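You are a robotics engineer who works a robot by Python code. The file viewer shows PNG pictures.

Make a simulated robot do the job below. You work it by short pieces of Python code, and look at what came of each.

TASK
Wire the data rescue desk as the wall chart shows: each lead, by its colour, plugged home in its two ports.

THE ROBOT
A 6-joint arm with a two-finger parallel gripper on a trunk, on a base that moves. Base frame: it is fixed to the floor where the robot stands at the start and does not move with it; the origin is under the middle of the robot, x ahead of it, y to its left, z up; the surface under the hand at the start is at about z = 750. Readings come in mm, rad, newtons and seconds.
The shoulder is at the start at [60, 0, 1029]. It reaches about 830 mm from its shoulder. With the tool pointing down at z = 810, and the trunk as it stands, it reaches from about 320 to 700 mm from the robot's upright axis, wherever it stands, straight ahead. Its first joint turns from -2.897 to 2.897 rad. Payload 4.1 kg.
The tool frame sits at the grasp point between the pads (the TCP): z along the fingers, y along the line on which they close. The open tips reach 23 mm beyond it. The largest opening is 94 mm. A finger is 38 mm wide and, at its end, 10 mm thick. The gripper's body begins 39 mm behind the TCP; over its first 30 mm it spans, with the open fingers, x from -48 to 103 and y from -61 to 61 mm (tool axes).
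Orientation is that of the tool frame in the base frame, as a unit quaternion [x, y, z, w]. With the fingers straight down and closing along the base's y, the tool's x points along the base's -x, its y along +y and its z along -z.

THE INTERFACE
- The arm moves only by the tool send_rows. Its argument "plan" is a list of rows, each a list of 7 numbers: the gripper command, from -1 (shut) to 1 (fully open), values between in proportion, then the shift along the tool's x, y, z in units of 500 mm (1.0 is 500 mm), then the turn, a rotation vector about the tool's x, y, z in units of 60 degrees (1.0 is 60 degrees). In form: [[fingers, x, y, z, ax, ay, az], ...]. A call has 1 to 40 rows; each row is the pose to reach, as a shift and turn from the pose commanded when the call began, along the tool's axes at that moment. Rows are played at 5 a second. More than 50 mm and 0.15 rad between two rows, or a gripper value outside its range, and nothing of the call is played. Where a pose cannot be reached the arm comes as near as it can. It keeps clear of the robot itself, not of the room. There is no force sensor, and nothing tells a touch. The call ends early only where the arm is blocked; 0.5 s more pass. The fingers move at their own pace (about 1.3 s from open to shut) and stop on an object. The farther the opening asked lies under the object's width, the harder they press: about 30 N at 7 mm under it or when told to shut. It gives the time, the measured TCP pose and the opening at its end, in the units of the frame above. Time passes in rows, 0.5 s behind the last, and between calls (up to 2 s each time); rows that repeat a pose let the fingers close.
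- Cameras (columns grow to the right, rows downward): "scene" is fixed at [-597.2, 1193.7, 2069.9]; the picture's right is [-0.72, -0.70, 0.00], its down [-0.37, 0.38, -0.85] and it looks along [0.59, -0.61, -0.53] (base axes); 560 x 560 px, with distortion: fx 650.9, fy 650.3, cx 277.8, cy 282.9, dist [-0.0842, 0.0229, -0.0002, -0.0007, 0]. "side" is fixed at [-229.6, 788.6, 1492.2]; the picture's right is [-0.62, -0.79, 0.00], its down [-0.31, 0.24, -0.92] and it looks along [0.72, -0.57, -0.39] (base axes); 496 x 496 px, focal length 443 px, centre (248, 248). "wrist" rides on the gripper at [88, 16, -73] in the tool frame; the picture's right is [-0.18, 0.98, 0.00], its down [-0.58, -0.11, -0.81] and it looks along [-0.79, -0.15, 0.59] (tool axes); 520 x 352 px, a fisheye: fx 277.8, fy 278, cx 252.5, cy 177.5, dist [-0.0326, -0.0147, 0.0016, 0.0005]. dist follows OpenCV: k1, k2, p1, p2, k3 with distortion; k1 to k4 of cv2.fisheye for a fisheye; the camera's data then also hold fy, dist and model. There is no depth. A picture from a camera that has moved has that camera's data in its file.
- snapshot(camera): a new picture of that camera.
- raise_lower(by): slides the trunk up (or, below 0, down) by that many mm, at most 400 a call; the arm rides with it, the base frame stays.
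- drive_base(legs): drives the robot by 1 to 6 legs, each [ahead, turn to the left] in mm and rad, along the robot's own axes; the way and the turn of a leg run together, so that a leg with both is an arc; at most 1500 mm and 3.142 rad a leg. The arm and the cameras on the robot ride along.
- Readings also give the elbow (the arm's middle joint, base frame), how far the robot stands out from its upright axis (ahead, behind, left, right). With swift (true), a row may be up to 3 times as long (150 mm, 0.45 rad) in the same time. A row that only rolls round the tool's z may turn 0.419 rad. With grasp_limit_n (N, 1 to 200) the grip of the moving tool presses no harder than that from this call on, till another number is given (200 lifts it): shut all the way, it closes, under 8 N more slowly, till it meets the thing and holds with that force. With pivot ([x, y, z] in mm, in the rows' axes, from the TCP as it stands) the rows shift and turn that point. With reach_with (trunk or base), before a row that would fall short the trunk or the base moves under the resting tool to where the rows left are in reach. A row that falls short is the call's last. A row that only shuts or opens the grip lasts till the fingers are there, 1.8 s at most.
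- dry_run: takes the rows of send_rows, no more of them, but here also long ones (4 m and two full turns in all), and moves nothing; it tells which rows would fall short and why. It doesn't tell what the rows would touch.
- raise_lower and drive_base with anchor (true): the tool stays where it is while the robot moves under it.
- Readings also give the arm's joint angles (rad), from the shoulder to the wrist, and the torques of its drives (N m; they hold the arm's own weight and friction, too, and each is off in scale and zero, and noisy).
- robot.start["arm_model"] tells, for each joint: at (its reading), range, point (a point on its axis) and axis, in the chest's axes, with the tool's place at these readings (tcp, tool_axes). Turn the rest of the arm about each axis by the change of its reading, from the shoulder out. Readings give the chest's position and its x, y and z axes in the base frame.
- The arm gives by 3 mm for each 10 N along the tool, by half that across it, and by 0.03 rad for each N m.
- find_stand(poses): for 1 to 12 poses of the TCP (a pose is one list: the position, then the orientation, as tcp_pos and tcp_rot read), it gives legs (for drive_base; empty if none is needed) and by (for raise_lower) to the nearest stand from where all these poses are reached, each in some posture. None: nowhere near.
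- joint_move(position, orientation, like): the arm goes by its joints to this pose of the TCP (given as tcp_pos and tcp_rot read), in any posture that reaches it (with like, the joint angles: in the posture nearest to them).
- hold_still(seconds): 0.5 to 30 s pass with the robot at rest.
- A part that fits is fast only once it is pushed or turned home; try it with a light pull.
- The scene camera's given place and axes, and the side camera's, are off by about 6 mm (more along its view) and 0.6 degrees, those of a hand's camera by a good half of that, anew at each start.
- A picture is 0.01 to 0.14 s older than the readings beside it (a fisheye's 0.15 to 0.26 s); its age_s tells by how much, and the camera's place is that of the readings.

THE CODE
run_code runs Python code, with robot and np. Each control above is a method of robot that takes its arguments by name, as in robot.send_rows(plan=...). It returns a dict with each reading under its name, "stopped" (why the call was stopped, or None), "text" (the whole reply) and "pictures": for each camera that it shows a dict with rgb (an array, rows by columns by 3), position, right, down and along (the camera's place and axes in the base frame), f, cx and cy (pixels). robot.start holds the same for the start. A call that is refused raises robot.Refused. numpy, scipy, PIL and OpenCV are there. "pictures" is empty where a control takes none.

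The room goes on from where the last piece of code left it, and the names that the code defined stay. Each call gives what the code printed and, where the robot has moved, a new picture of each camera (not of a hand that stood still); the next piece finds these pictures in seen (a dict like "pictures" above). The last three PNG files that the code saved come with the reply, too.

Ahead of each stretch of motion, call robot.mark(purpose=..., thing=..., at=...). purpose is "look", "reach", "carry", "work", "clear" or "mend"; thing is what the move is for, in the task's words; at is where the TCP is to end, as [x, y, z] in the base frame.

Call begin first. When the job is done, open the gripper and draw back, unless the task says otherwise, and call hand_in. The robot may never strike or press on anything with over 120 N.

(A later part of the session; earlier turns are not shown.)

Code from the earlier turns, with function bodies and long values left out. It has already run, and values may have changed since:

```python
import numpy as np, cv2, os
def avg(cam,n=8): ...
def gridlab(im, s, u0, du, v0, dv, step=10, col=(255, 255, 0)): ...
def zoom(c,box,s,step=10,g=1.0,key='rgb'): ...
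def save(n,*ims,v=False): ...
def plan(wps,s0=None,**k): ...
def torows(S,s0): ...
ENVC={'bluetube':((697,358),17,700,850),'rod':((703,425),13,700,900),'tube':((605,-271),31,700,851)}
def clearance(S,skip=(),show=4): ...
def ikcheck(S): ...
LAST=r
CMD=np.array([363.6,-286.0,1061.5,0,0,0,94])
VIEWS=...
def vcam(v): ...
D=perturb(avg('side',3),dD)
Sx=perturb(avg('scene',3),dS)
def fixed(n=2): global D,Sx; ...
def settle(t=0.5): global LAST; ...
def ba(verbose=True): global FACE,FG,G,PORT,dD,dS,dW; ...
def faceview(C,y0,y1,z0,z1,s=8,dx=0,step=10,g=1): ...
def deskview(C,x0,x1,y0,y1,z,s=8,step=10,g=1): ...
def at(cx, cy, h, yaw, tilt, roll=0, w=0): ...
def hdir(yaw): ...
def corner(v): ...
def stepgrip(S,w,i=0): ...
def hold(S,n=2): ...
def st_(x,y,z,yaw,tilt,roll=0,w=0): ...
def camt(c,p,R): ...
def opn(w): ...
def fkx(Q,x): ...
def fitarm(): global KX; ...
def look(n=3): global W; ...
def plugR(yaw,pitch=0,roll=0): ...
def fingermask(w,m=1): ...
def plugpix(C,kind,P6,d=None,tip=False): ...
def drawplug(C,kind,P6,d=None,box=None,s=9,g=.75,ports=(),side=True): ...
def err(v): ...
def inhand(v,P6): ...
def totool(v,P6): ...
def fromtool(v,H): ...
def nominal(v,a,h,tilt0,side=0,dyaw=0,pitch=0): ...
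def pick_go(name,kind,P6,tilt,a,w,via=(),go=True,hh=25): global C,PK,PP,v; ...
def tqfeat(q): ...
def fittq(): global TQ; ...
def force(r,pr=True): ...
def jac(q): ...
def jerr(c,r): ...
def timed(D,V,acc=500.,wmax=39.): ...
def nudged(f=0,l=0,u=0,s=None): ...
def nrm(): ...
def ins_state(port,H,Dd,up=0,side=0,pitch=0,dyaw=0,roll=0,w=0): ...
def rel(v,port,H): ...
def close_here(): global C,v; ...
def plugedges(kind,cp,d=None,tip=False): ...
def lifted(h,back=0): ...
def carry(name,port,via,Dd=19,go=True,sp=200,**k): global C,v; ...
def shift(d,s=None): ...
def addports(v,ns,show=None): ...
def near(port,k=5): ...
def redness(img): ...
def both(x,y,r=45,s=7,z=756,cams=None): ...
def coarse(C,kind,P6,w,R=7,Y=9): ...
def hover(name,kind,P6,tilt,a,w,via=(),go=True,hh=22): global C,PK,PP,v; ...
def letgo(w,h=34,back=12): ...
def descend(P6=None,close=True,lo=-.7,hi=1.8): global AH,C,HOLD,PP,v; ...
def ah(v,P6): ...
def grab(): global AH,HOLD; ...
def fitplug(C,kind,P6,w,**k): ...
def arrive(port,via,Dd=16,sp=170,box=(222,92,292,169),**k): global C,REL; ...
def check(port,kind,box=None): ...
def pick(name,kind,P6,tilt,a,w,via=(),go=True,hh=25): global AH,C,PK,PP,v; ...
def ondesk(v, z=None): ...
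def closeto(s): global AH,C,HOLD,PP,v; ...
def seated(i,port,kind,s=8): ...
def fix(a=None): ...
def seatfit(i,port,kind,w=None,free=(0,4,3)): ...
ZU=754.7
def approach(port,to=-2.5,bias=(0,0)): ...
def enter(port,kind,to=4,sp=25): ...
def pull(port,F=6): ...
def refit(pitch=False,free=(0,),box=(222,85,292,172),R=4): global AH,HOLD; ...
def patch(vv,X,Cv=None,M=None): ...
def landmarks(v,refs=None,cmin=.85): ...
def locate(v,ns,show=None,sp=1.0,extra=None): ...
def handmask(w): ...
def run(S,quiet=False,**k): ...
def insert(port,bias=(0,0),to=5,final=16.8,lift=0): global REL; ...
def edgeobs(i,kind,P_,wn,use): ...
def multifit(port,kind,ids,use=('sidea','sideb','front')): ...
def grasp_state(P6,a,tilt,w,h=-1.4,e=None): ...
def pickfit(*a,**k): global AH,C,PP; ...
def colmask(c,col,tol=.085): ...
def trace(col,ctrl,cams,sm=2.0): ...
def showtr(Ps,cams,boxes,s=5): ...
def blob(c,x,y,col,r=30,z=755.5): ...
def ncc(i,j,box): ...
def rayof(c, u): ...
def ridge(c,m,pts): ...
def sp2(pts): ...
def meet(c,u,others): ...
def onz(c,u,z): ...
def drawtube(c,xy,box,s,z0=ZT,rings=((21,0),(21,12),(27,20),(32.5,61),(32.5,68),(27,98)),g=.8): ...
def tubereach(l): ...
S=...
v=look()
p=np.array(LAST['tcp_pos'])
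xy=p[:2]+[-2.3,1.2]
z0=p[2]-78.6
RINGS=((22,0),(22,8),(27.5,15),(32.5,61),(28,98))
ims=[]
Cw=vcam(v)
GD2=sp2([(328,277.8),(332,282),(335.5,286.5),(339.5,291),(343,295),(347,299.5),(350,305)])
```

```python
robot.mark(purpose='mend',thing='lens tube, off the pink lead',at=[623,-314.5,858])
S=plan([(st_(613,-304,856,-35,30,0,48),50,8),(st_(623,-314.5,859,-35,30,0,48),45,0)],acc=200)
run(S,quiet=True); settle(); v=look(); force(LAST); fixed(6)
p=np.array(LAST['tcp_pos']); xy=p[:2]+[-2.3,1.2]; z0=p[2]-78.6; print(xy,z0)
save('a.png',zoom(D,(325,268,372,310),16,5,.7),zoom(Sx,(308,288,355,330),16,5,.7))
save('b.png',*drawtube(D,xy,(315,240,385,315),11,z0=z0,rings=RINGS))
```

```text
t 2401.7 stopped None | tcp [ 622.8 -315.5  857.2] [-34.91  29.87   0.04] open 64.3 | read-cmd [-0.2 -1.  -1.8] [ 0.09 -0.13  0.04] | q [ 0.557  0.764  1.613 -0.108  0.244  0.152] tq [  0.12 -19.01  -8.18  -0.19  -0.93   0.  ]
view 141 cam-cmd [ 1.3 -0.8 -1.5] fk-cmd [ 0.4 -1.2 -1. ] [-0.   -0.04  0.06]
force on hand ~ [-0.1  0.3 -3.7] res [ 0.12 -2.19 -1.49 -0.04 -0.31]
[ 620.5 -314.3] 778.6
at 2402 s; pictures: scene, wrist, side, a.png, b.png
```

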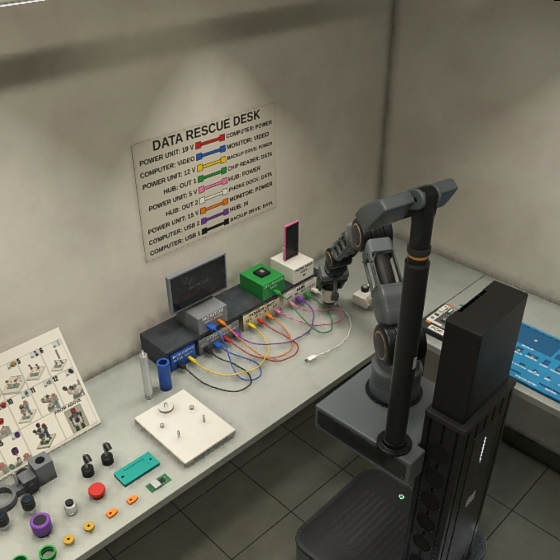

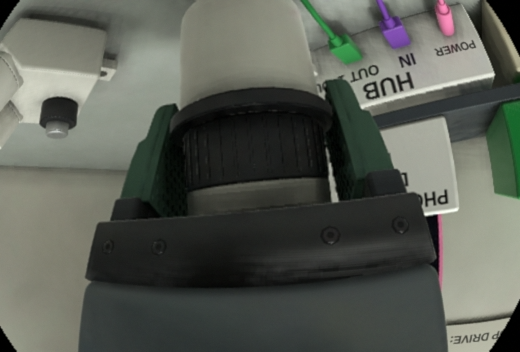

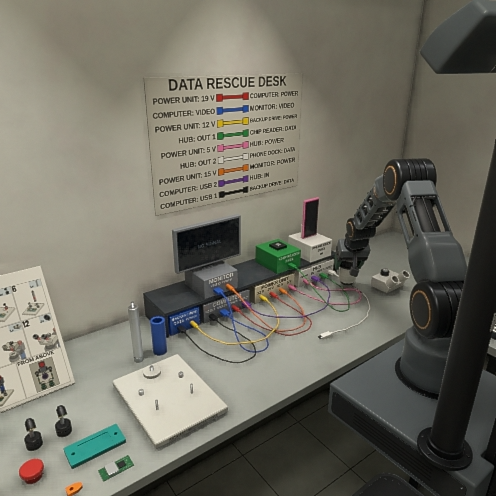

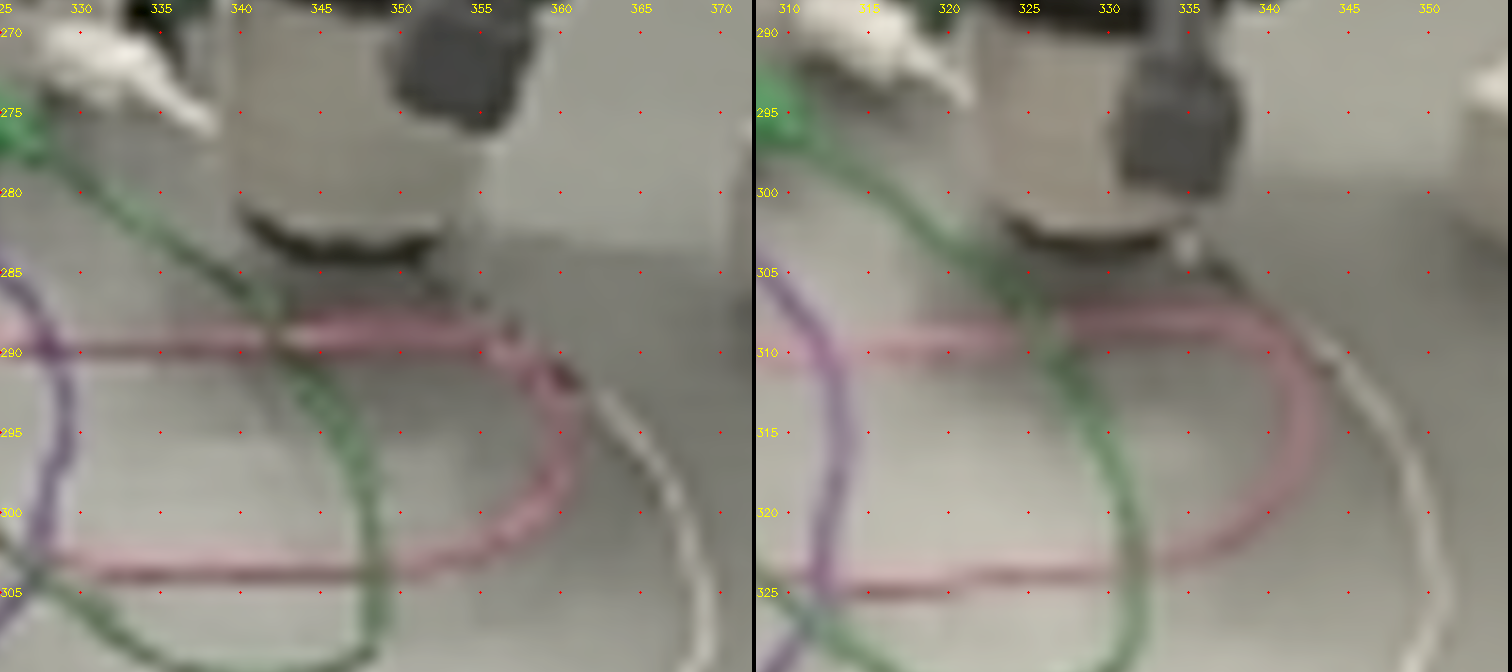

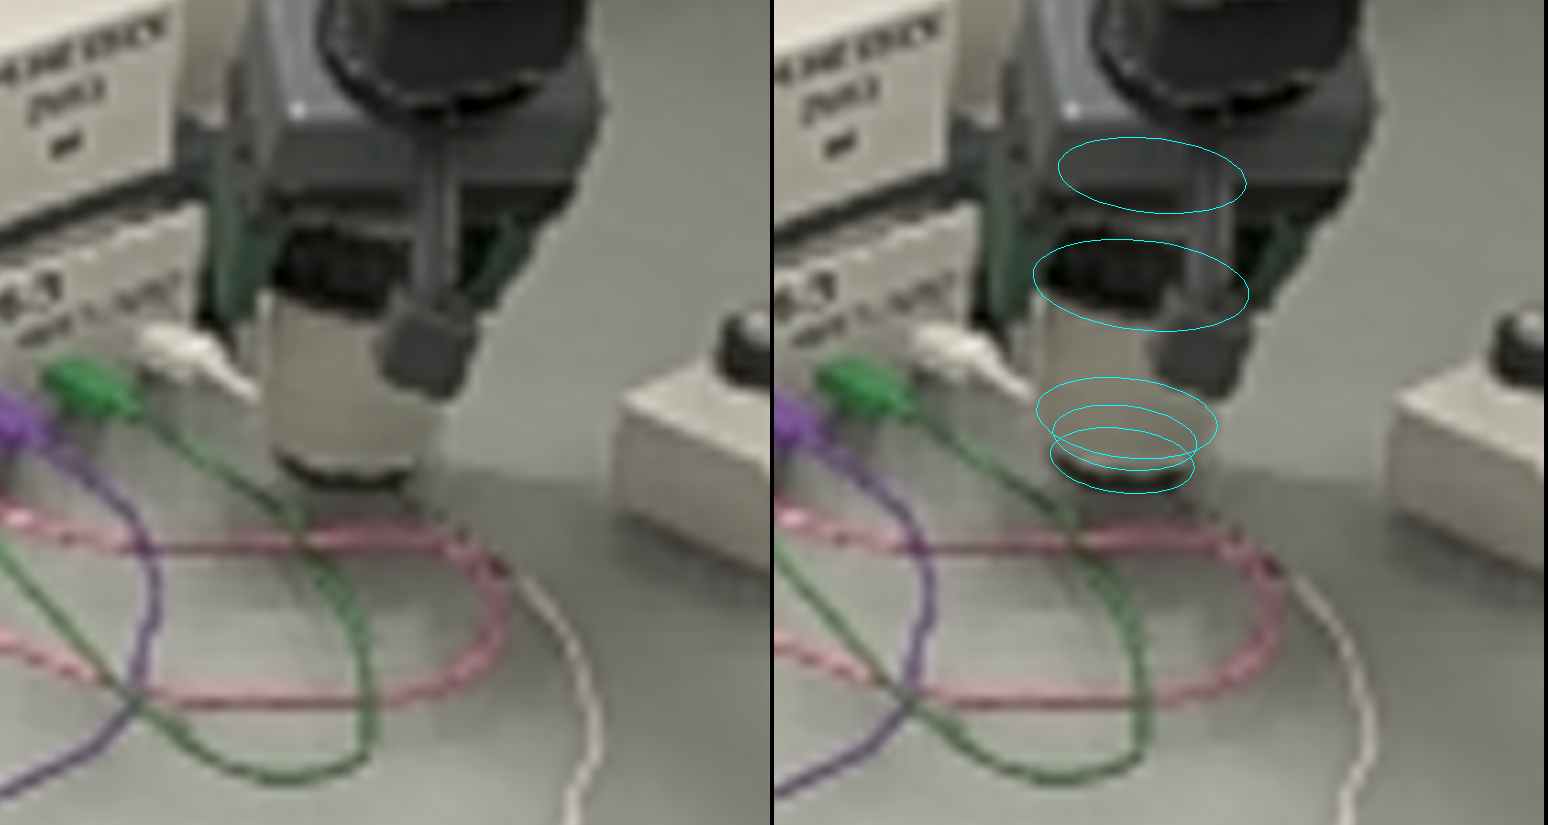

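```python
robot.mark(purpose='carry',thing='lens tube, back to its place',at=[622.5,-307.5,828.6])
S=plan([(st_(623,-313.5,847.5,-35,30,0,48),35,2),(st_(622.5,-308.2,842,-35,30,0,48),25,2),(st_(622.5,-307.5,828.6,-35,30,0,48),22,0)],acc=150)
run(S,quiet=True); settle(); v=look(); force(LAST); fixed(6)
p=np.array(LAST['tcp_pos']); xy=p[:2]+[-2.3,1.2]; z0=p[2]-78.6; print(xy,z0)
save('b.png',zoom(D,(325,272,365,304),20,5,.6),zoom(Sx,(308,292,348,324),20,5,.6))
def rectube(xy):
    ims=[]
    for c in (D,Sx):
        s=6; x0,x1,y0,y1=545,675,-350,-225
        im=deskview(c,x0,x1,y0,y1,753,s,10,.7); a=np.linspace(0,2*np.pi,80)
        for r in (22,27.5): cv2.polylines(im,[np.round(np.c_[(y1-(xy[1]+r*np.sin(a)))*s,(x1-(xy[0]+r*np.cos(a)))*s]).astype(np.int32)],False,(0,255,255),1)
        ims.append(im)
    return ims
save('a.png',*rectube(xy))
```

```text
t 2403.9 stopped None | tcp [ 622.7 -308.8  829.5] [-34.93  30.     0.08] open 64.3 | read-cmd [ 0.2 -1.3  0.9] [ 0.07 -0.    0.08] | q [ 0.546  0.817  1.623 -0.171  0.182  0.225] tq [ -0.09 -16.54  -5.    -0.21  -0.28  -0.02]
view 142 cam-cmd [ 2.5 -0.6  0.5] fk-cmd [ 0.6 -1.4  0.5] [ 0.02 -0.01  0.1 ]
force on hand ~ [ 2.5 -1.7 -0.1] res [-0.09  0.46  1.37 -0.06  0.33]
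[ 620.4 -307.6] 750.9
at 2404 s; pictures: scene, wrist, side, b.png, a.png
```

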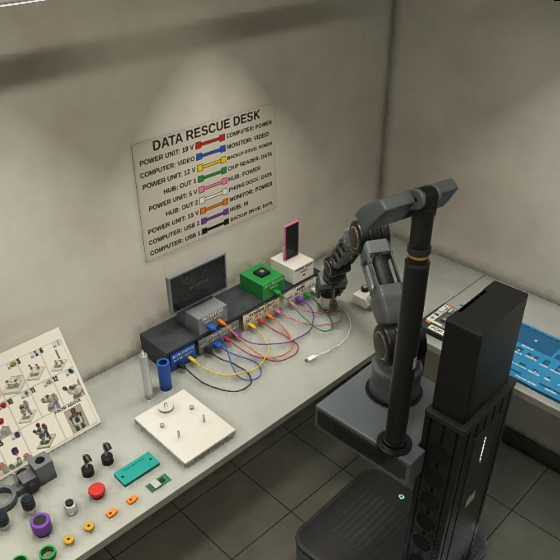

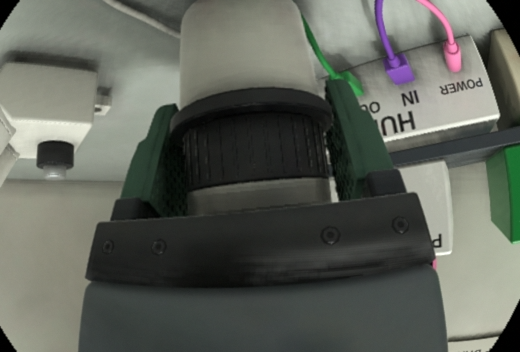

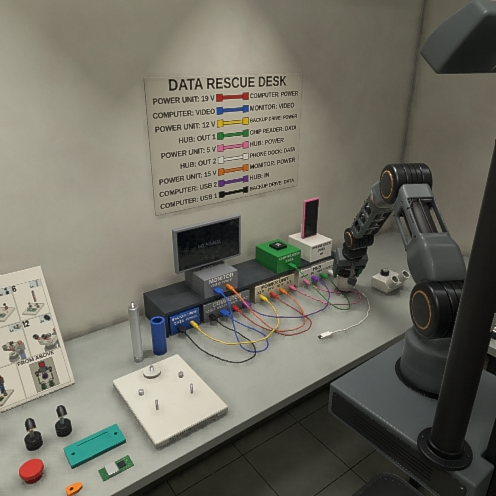

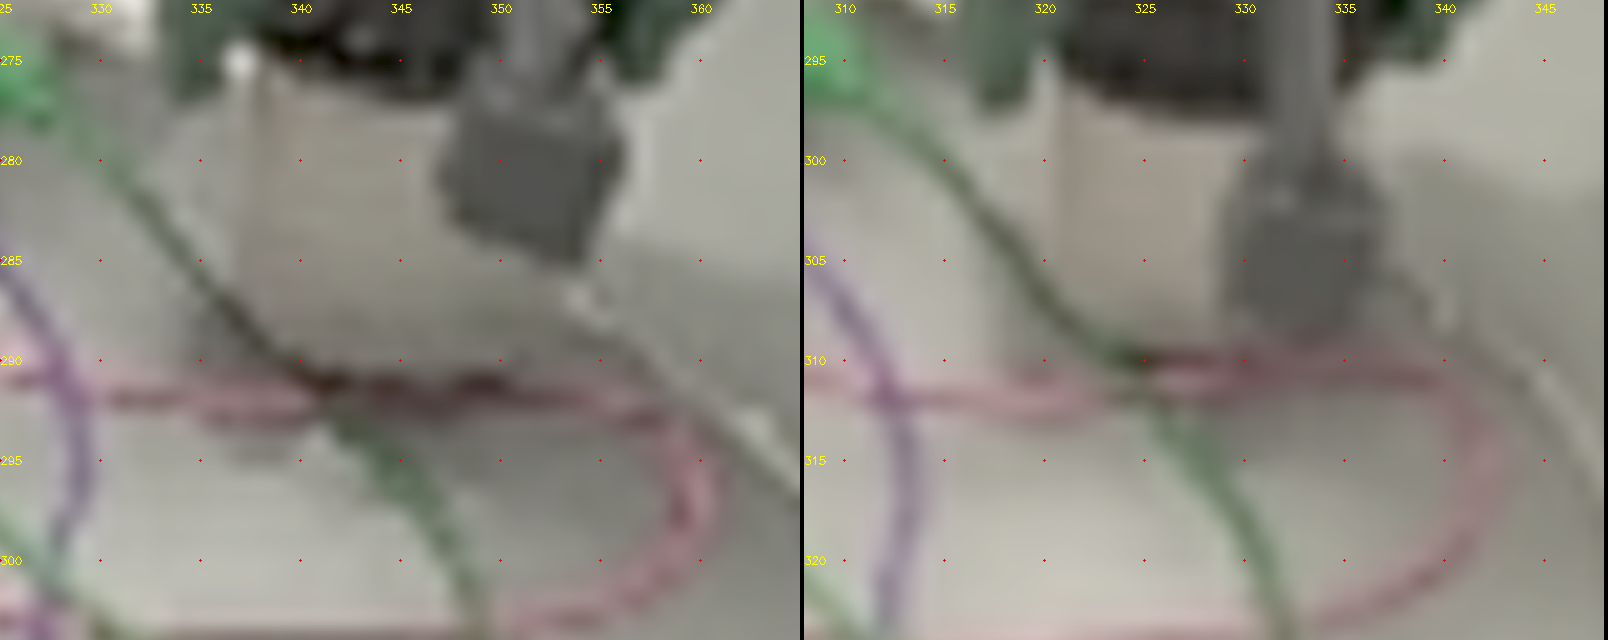

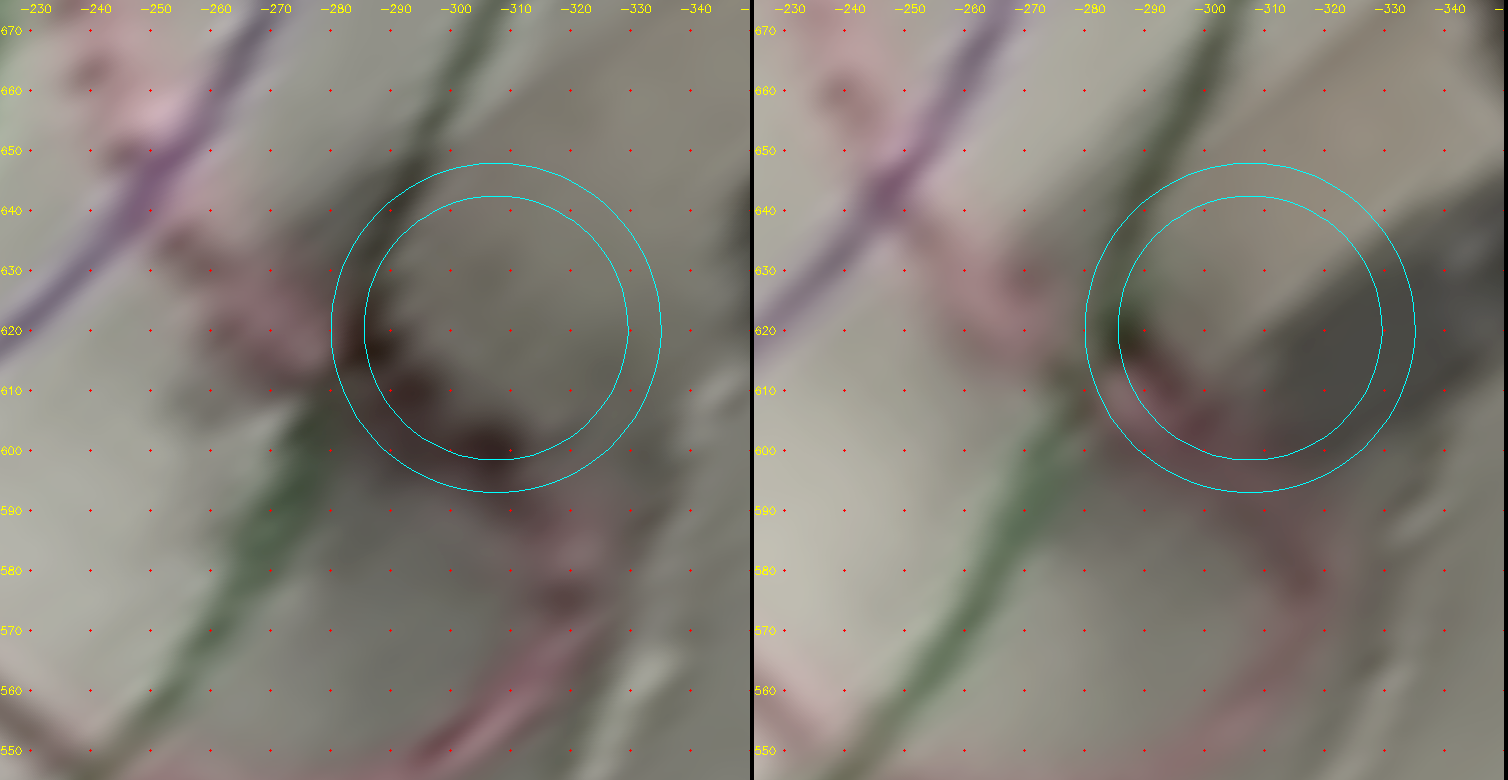

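```python
save('a.png',*both(482,-45,r=50,s=6))
ENVC['tube']=((620.5,-307.6),33,700,849)
```

```text
at 2404 s; pictures: a.png
```

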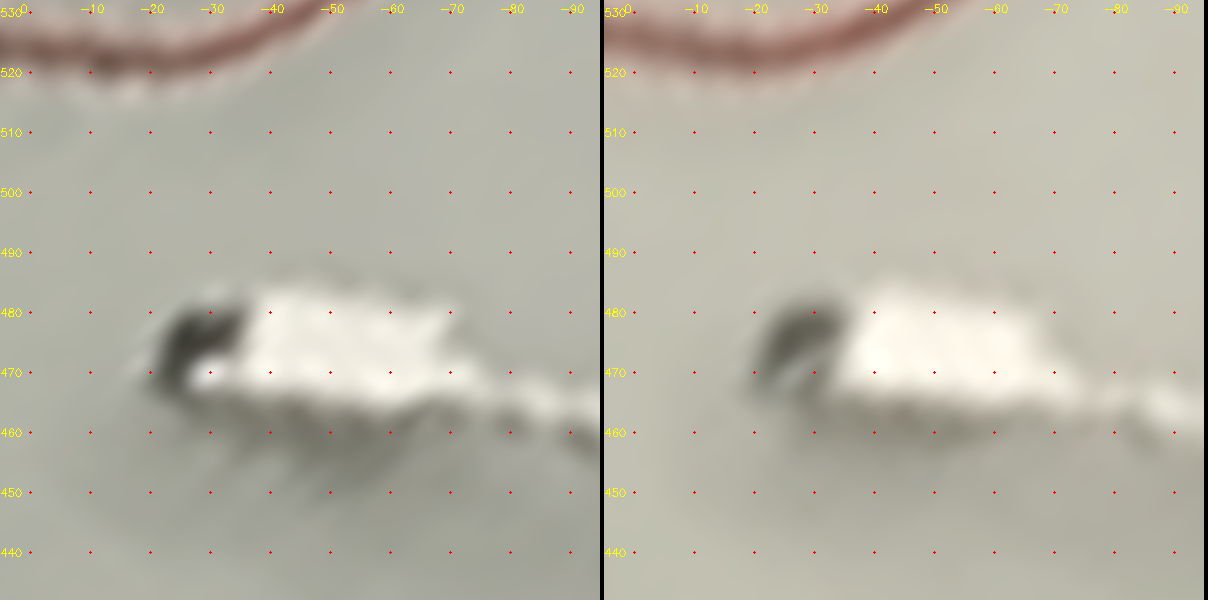

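```python
PW=[472.6,-34.5,ZU,83,0,0]
save('a.png',*[drawplug(Cc,'usb',PW,s=16,side=True,g=1) for Cc in (D,Sx)],v=True)
c0=CMD.copy(); CMD[6]=84; l=lifted(62,8)
via=[(l,110,14),(st_(575,-250,915,-10,26,0,25),220,50),(st_(480,-110,870,72,12,0,25),220,60)]
def whitereach(via):
    g=grasp_state(np.array(PW,float),42,12,25,h=-1.5); hv=g.copy(); hv[2]+=25; hv[:3]-=3*hdir(PW[3])
    S=plan(list(via)+[(hv,200,12),(g,55,0)]); i=int(np.argmax(S[:,2]>890)); S[:i,6]=84; S[i:,6]=25; return S,g
S,g=whitereach(via); clearance(S,skip=('table',)); ikcheck(S); CMD[:]=c0; print(np.round(S))
r=robot.dry_run(plan=[[float(x) for x in row] for row in torows(S,CMD)]); print(r['text'][:400])
```

```text
clear: [(('finger', 'tube'), 7.8, 0), (('rail', 'tube'), 12.9, 0), (('finger', 'bino'), 26.0, 0), (('bulge', 'tube'), 43.0, 0)] rows 22
ik err 0.0 qmin [ 0.29  0.42  1.64 -0.17  0.19 -2.25] qmax [0.57 0.79 2.2  0.56 0.64 0.23] maxstep [0.05 0.07 0.06 0.2  0.08 0.32]
[[ 622. -307.  838.  -35.   30.    0.   84.]
 [ 619. -305.  859.  -35.   30.    0.   84.]
 [ 617. -304.  880.  -35.   30.    0.   84.]
 [ 608. -292.  896.  -30.   29.    0.   25.]
 [ 595. -276.  903.  -22.   28.    0.   25.]
 [ 584. -261.  908.  -15.   27.    0.   25.]
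 [ 574. -247.  909.   -8.   26.    0.   25.]
 [ 564. -234.  908.   -0.   24.    0.   25.]
 [ 555. -221.  905.    7.   23.    0.   25.]
 [ 546. -208.  901.   15.   22.    0.   25.]
 [ 538. -195.  897.   22.   21.    0.   25.]
 [ 529. -183.  893.   29.   19.    0.   25.]
 [ 521. -170.  889.   37.   18.    0.   25.]
 [ 512. -157.  885.   44.   17.    0.   25.]
 [ 503. -144.  880.   52.   15.    0.   25.]
 [ 495. -131.  874.   59.   14.    0.   25.]
 [ 486. -116.  865.   67.   13.    0.   25.]
 [ 478.  -99.  849.   74.   12.    0.   25.]
 [ 472.  -78.  819.   80.   12.    0.   25.]
 [ 469.  -65.  795.   83.   12.    0.   25.]
 [ 469.  -63.  783.   83.   12.    0.   25.]
 [ 469.  -62.  775.   83.   12.    0.   25.]]
every row is in reach
at 2404 s; pictures: scene, wrist, side, a.png
```

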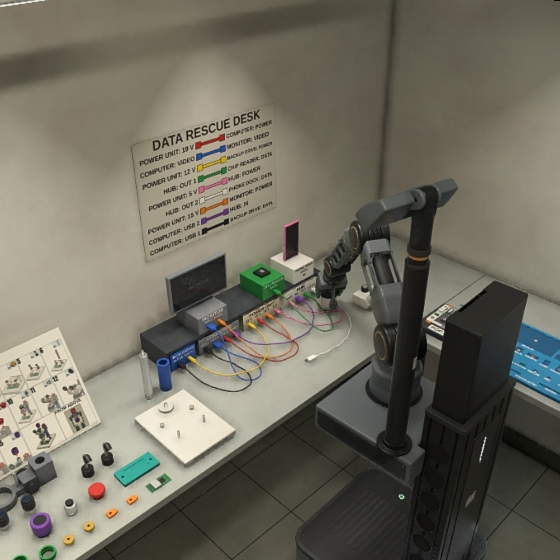

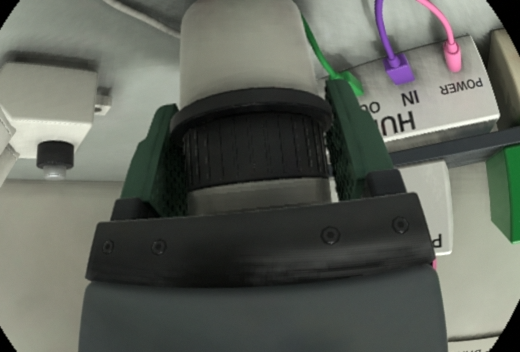

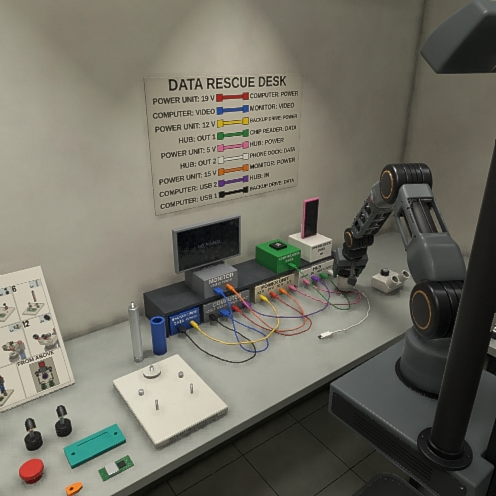

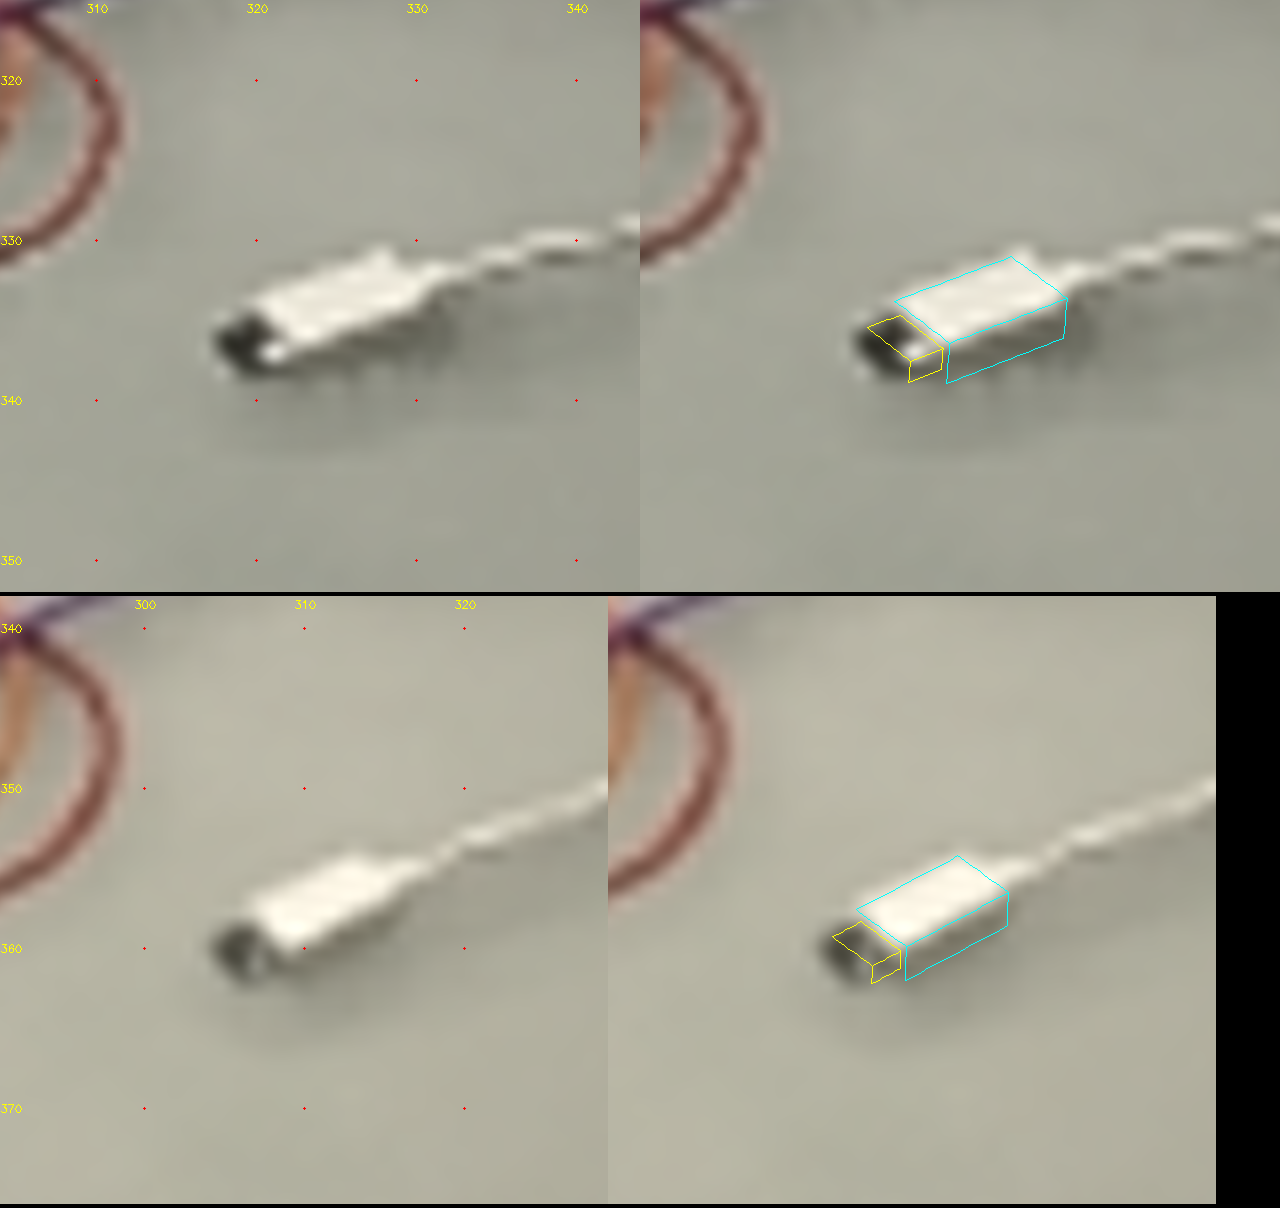

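```python
PK=dict(PK,name='lens tube'); l=letgo(84,62,8); v=look(); force(LAST)
save('a.png',zoom(VIEWS[142]['c'],(130,0,390,240),3,0,.8),zoom(v['c'],(130,0,390,240),3,0,.8))
print(ncc(142,len(VIEWS)-1,(200,80,300,200)))
```

```text
view 143 cam-cmd [ 0.6 -0.2 -2.5] fk-cmd [ 0.6 -1.4 -0.9] [0.02 0.05 0.1 ]
force on hand ~ [ 0.6 -0.4 -0.3] res [ 0.   -0.15  0.44 -0.07 -0.05]
(array([6., 6.]), 0.886)
at 2405 s; pictures: scene, wrist, side, a.png
```

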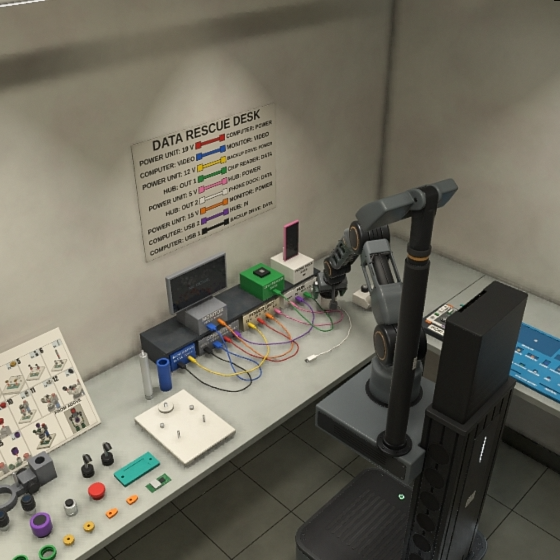

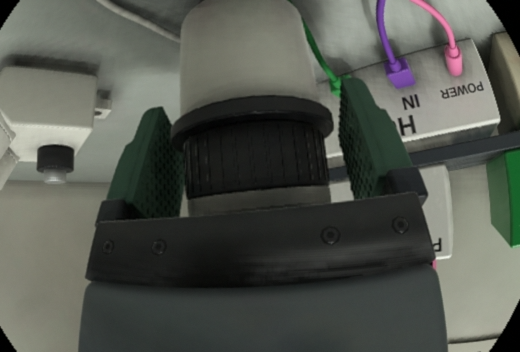

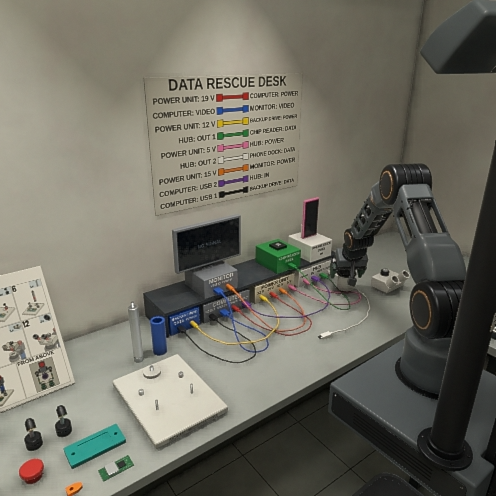

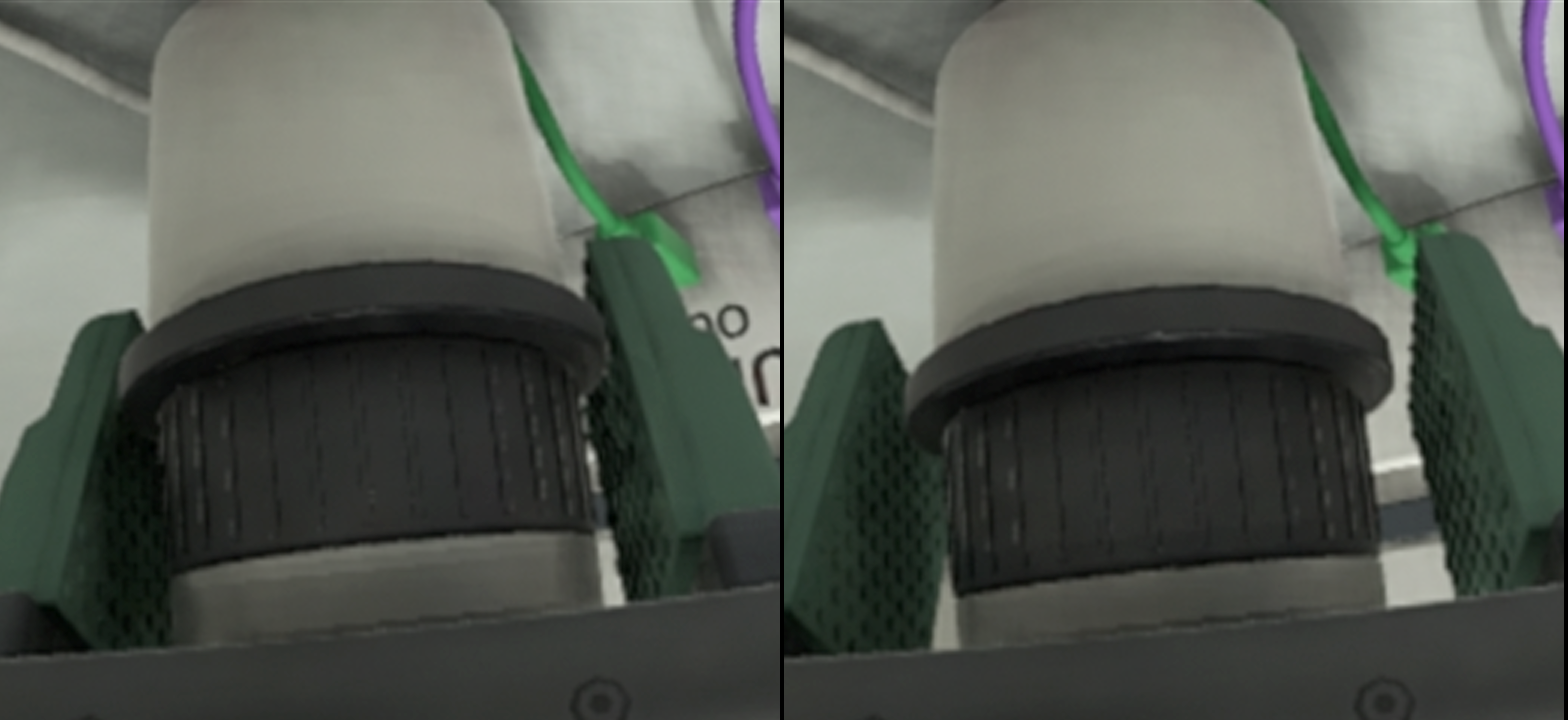

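```python
PW=[473,-33,ZU,83,0,0]
via=[l,(st_(575,-250,915,-10,26,0,25),220,50),(st_(480,-110,870,72,12,0,25),220,60)]
S,g=whitereach(via); cl=clearance(S,skip=('table',)); e=ikcheck(S); assert cl>4 and e<1
PK=dict(name='white lead',kind='usb',tilt=12,a=42,w=25)
robot.mark(purpose='reach',thing='white lead',at=g[:3].tolist()); run(S,quiet=True); settle(); v=look(); force(LAST); ondesk(v); C=vcam(v)
PP,_=fitplug(C,'usb',coarse(C,'usb',PW,25,R=5,Y=9),25,win=(2,1.5,1)); AH=ah(v,PP); save('a.png',drawplug(C,'usb',PP,s=9))
fixed(4); save('b.png',*drawtube(D,(620.4,-307.6),(315,240,385,315),11,rings=RINGS)); save('c.png',*drawtube(Sx,(620.4,-307.6),(298,262,368,337),11,rings=RINGS))
```

```text
clear: [(('finger', 'tube'), 7.8, 0), (('rail', 'tube'), 12.9, 0), (('finger', 'bino'), 26.0, 0), (('bulge', 'tube'), 43.0, 0)] rows 22
ik err 0.0 qmin [ 0.28  0.42  1.64 -0.17  0.19 -2.25] qmax [0.57 0.79 2.2  0.56 0.65 0.23] maxstep [0.05 0.07 0.06 0.2  0.08 0.32]
t 2409.9 stopped None | tcp [468.3 -60.3 775.6] [83.   12.03  0.09] open 25.3 | read-cmd [-1.3  0.7  0.3] [-0.    0.03  0.09] | q [ 0.283  0.634  2.194  0.553  0.403 -2.25 ] tq [  0.76 -10.95  -2.58  -0.22  -0.1   -0.02]
view 144 cam-cmd [-1.6 -0.2  1.8] fk-cmd [-2.4  0.1  1.5] [-0.06 -0.06  0.06]
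force on hand ~ [0.8 2.2 4.1] res [ 0.76  1.47  0.6  -0.23 -0.27]
dz -0.28
plug [473.07 -29.13 754.7   72.82   0.     0.  ] {} {'rear': (8, 0.05), 'front': (1, 1.03), 'sidea': (11, -0.27), 'posta': (4, 0.28), 'bottoma': (3, -0.14), 'sideb': (7, 0.19), 'postb': (4, 0.06), 'bottomb': (3, -0.2)}
a,side,h,tilt,dyaw [ 46.06  -1.98   4.55  11.94 -10.12] corner z 750.15
at 2410 s; pictures: scene, wrist, side, a.png, b.png, c.png
```

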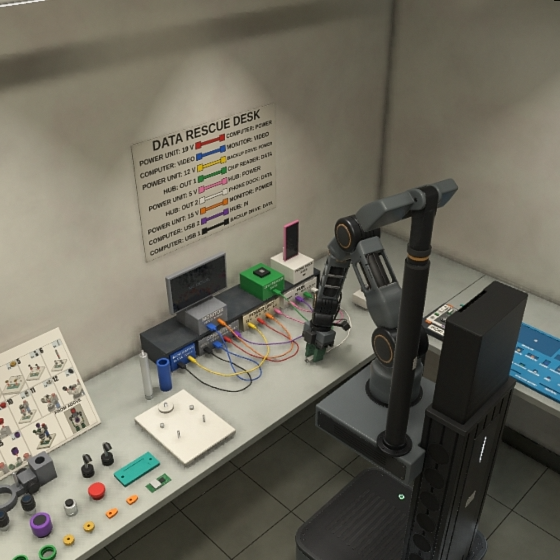

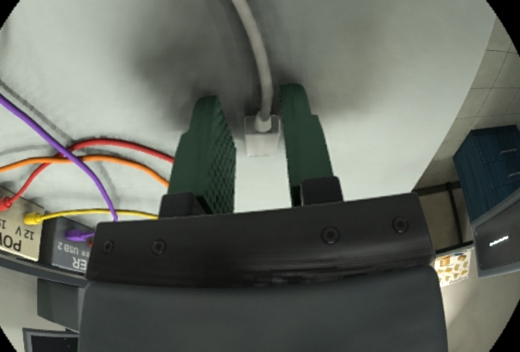

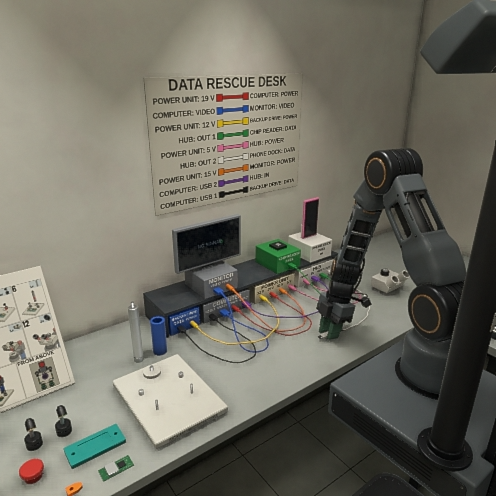

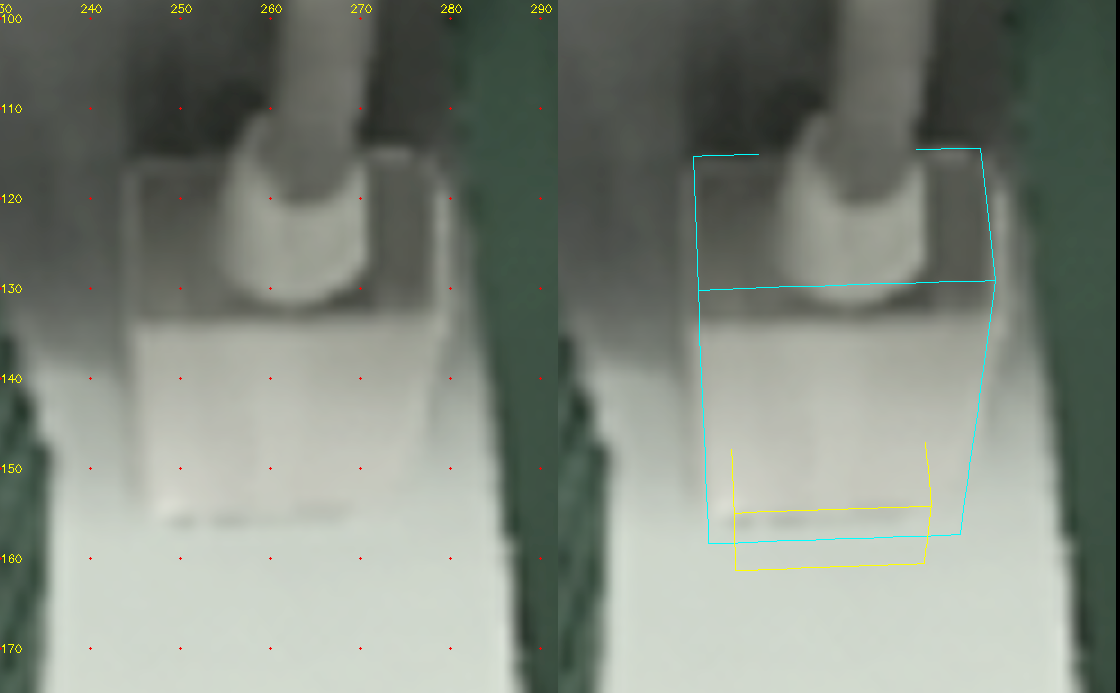

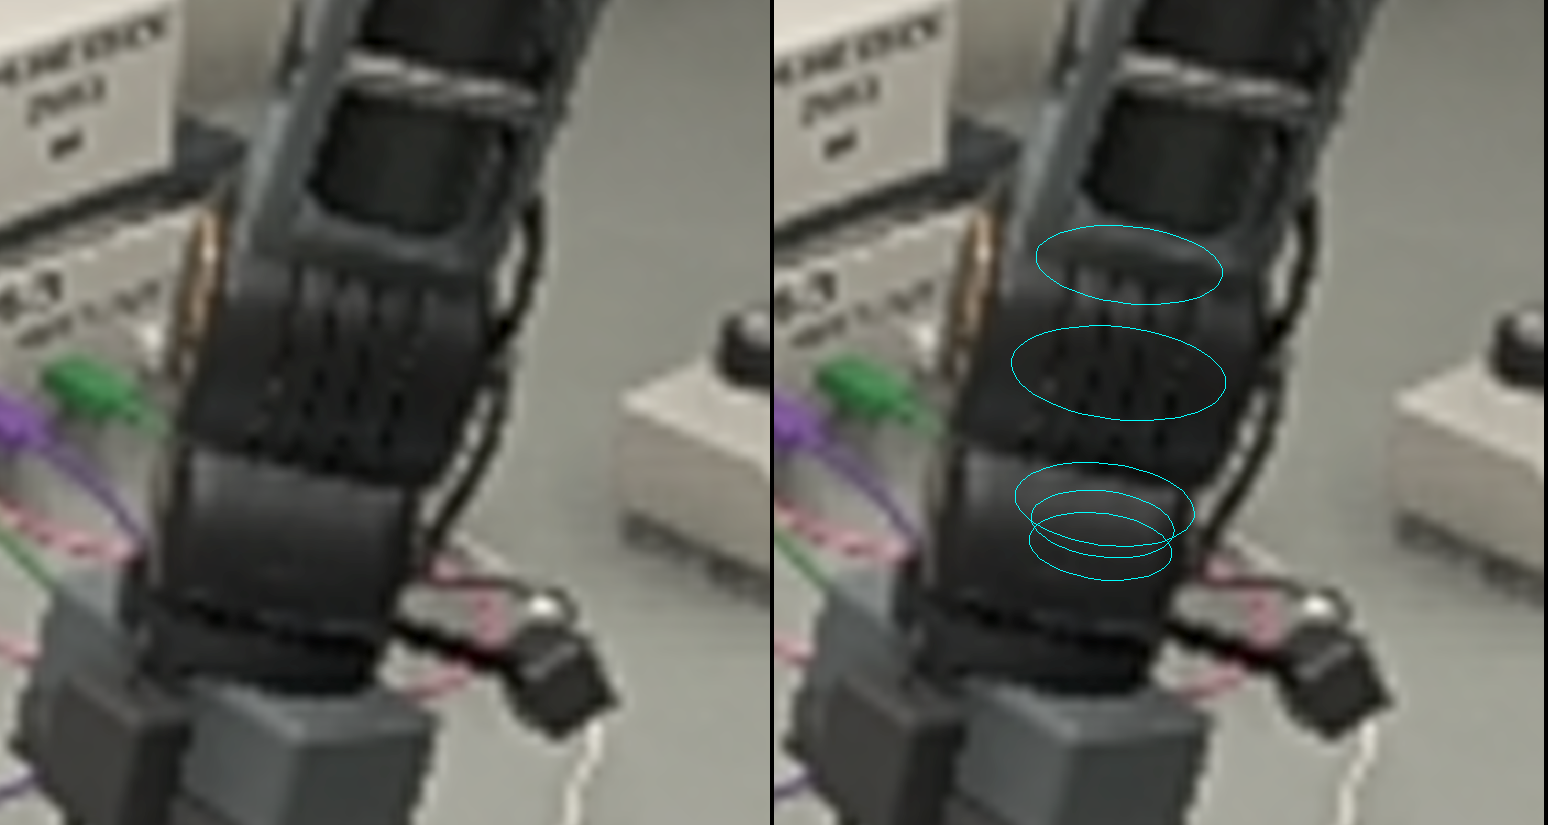

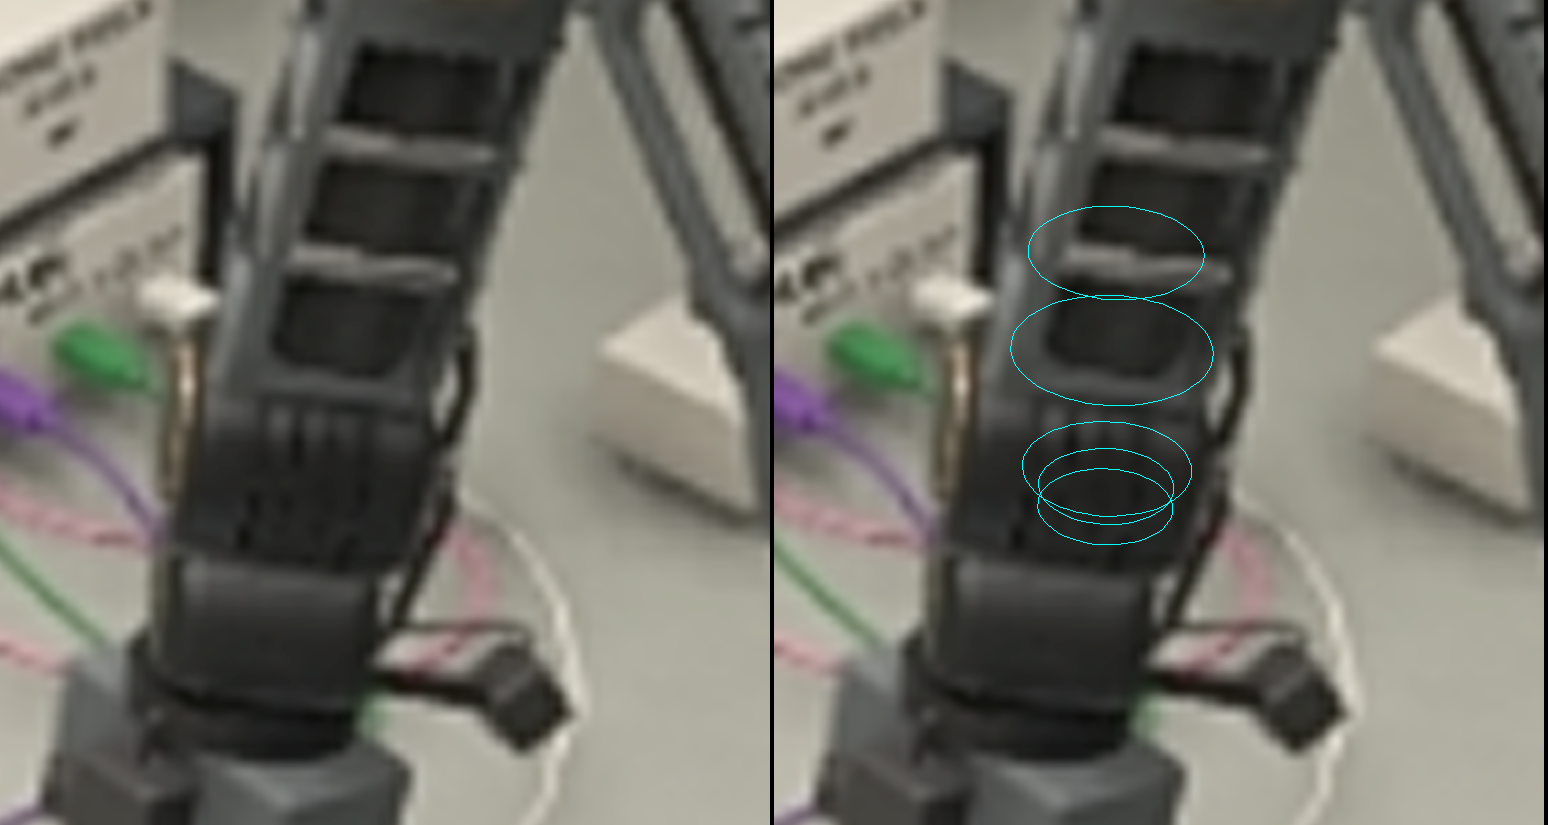

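```python
v=VIEWS[-1]; W=avg('wrist',8); v['c']=W; C=vcam(v)
def contrast(c,box,s,lo,hi):
    im=zoom(c,box,s,0,1).astype(float); return gridlab(np.clip((im-lo)/(hi-lo)*255,0,255).astype(np.uint8),s,box[0],1,box[1],1,5)
save('a.png',contrast(C,(236,105,288,165),14,20,150),contrast(C,(236,105,288,165),14,130,215))
save('b.png',contrast(VIEWS[130]['c'],(230,90,282,150),14,20,150),contrast(VIEWS[130]['c'],(230,90,282,150),14,110,205))
save('c.png',zoom(D,(308,318,345,348),20,0,.9),zoom(Sx,(295,340,332,370),20,0,.9))
```

```text
at 2410 s; pictures: a.png, b.png, c.png
```

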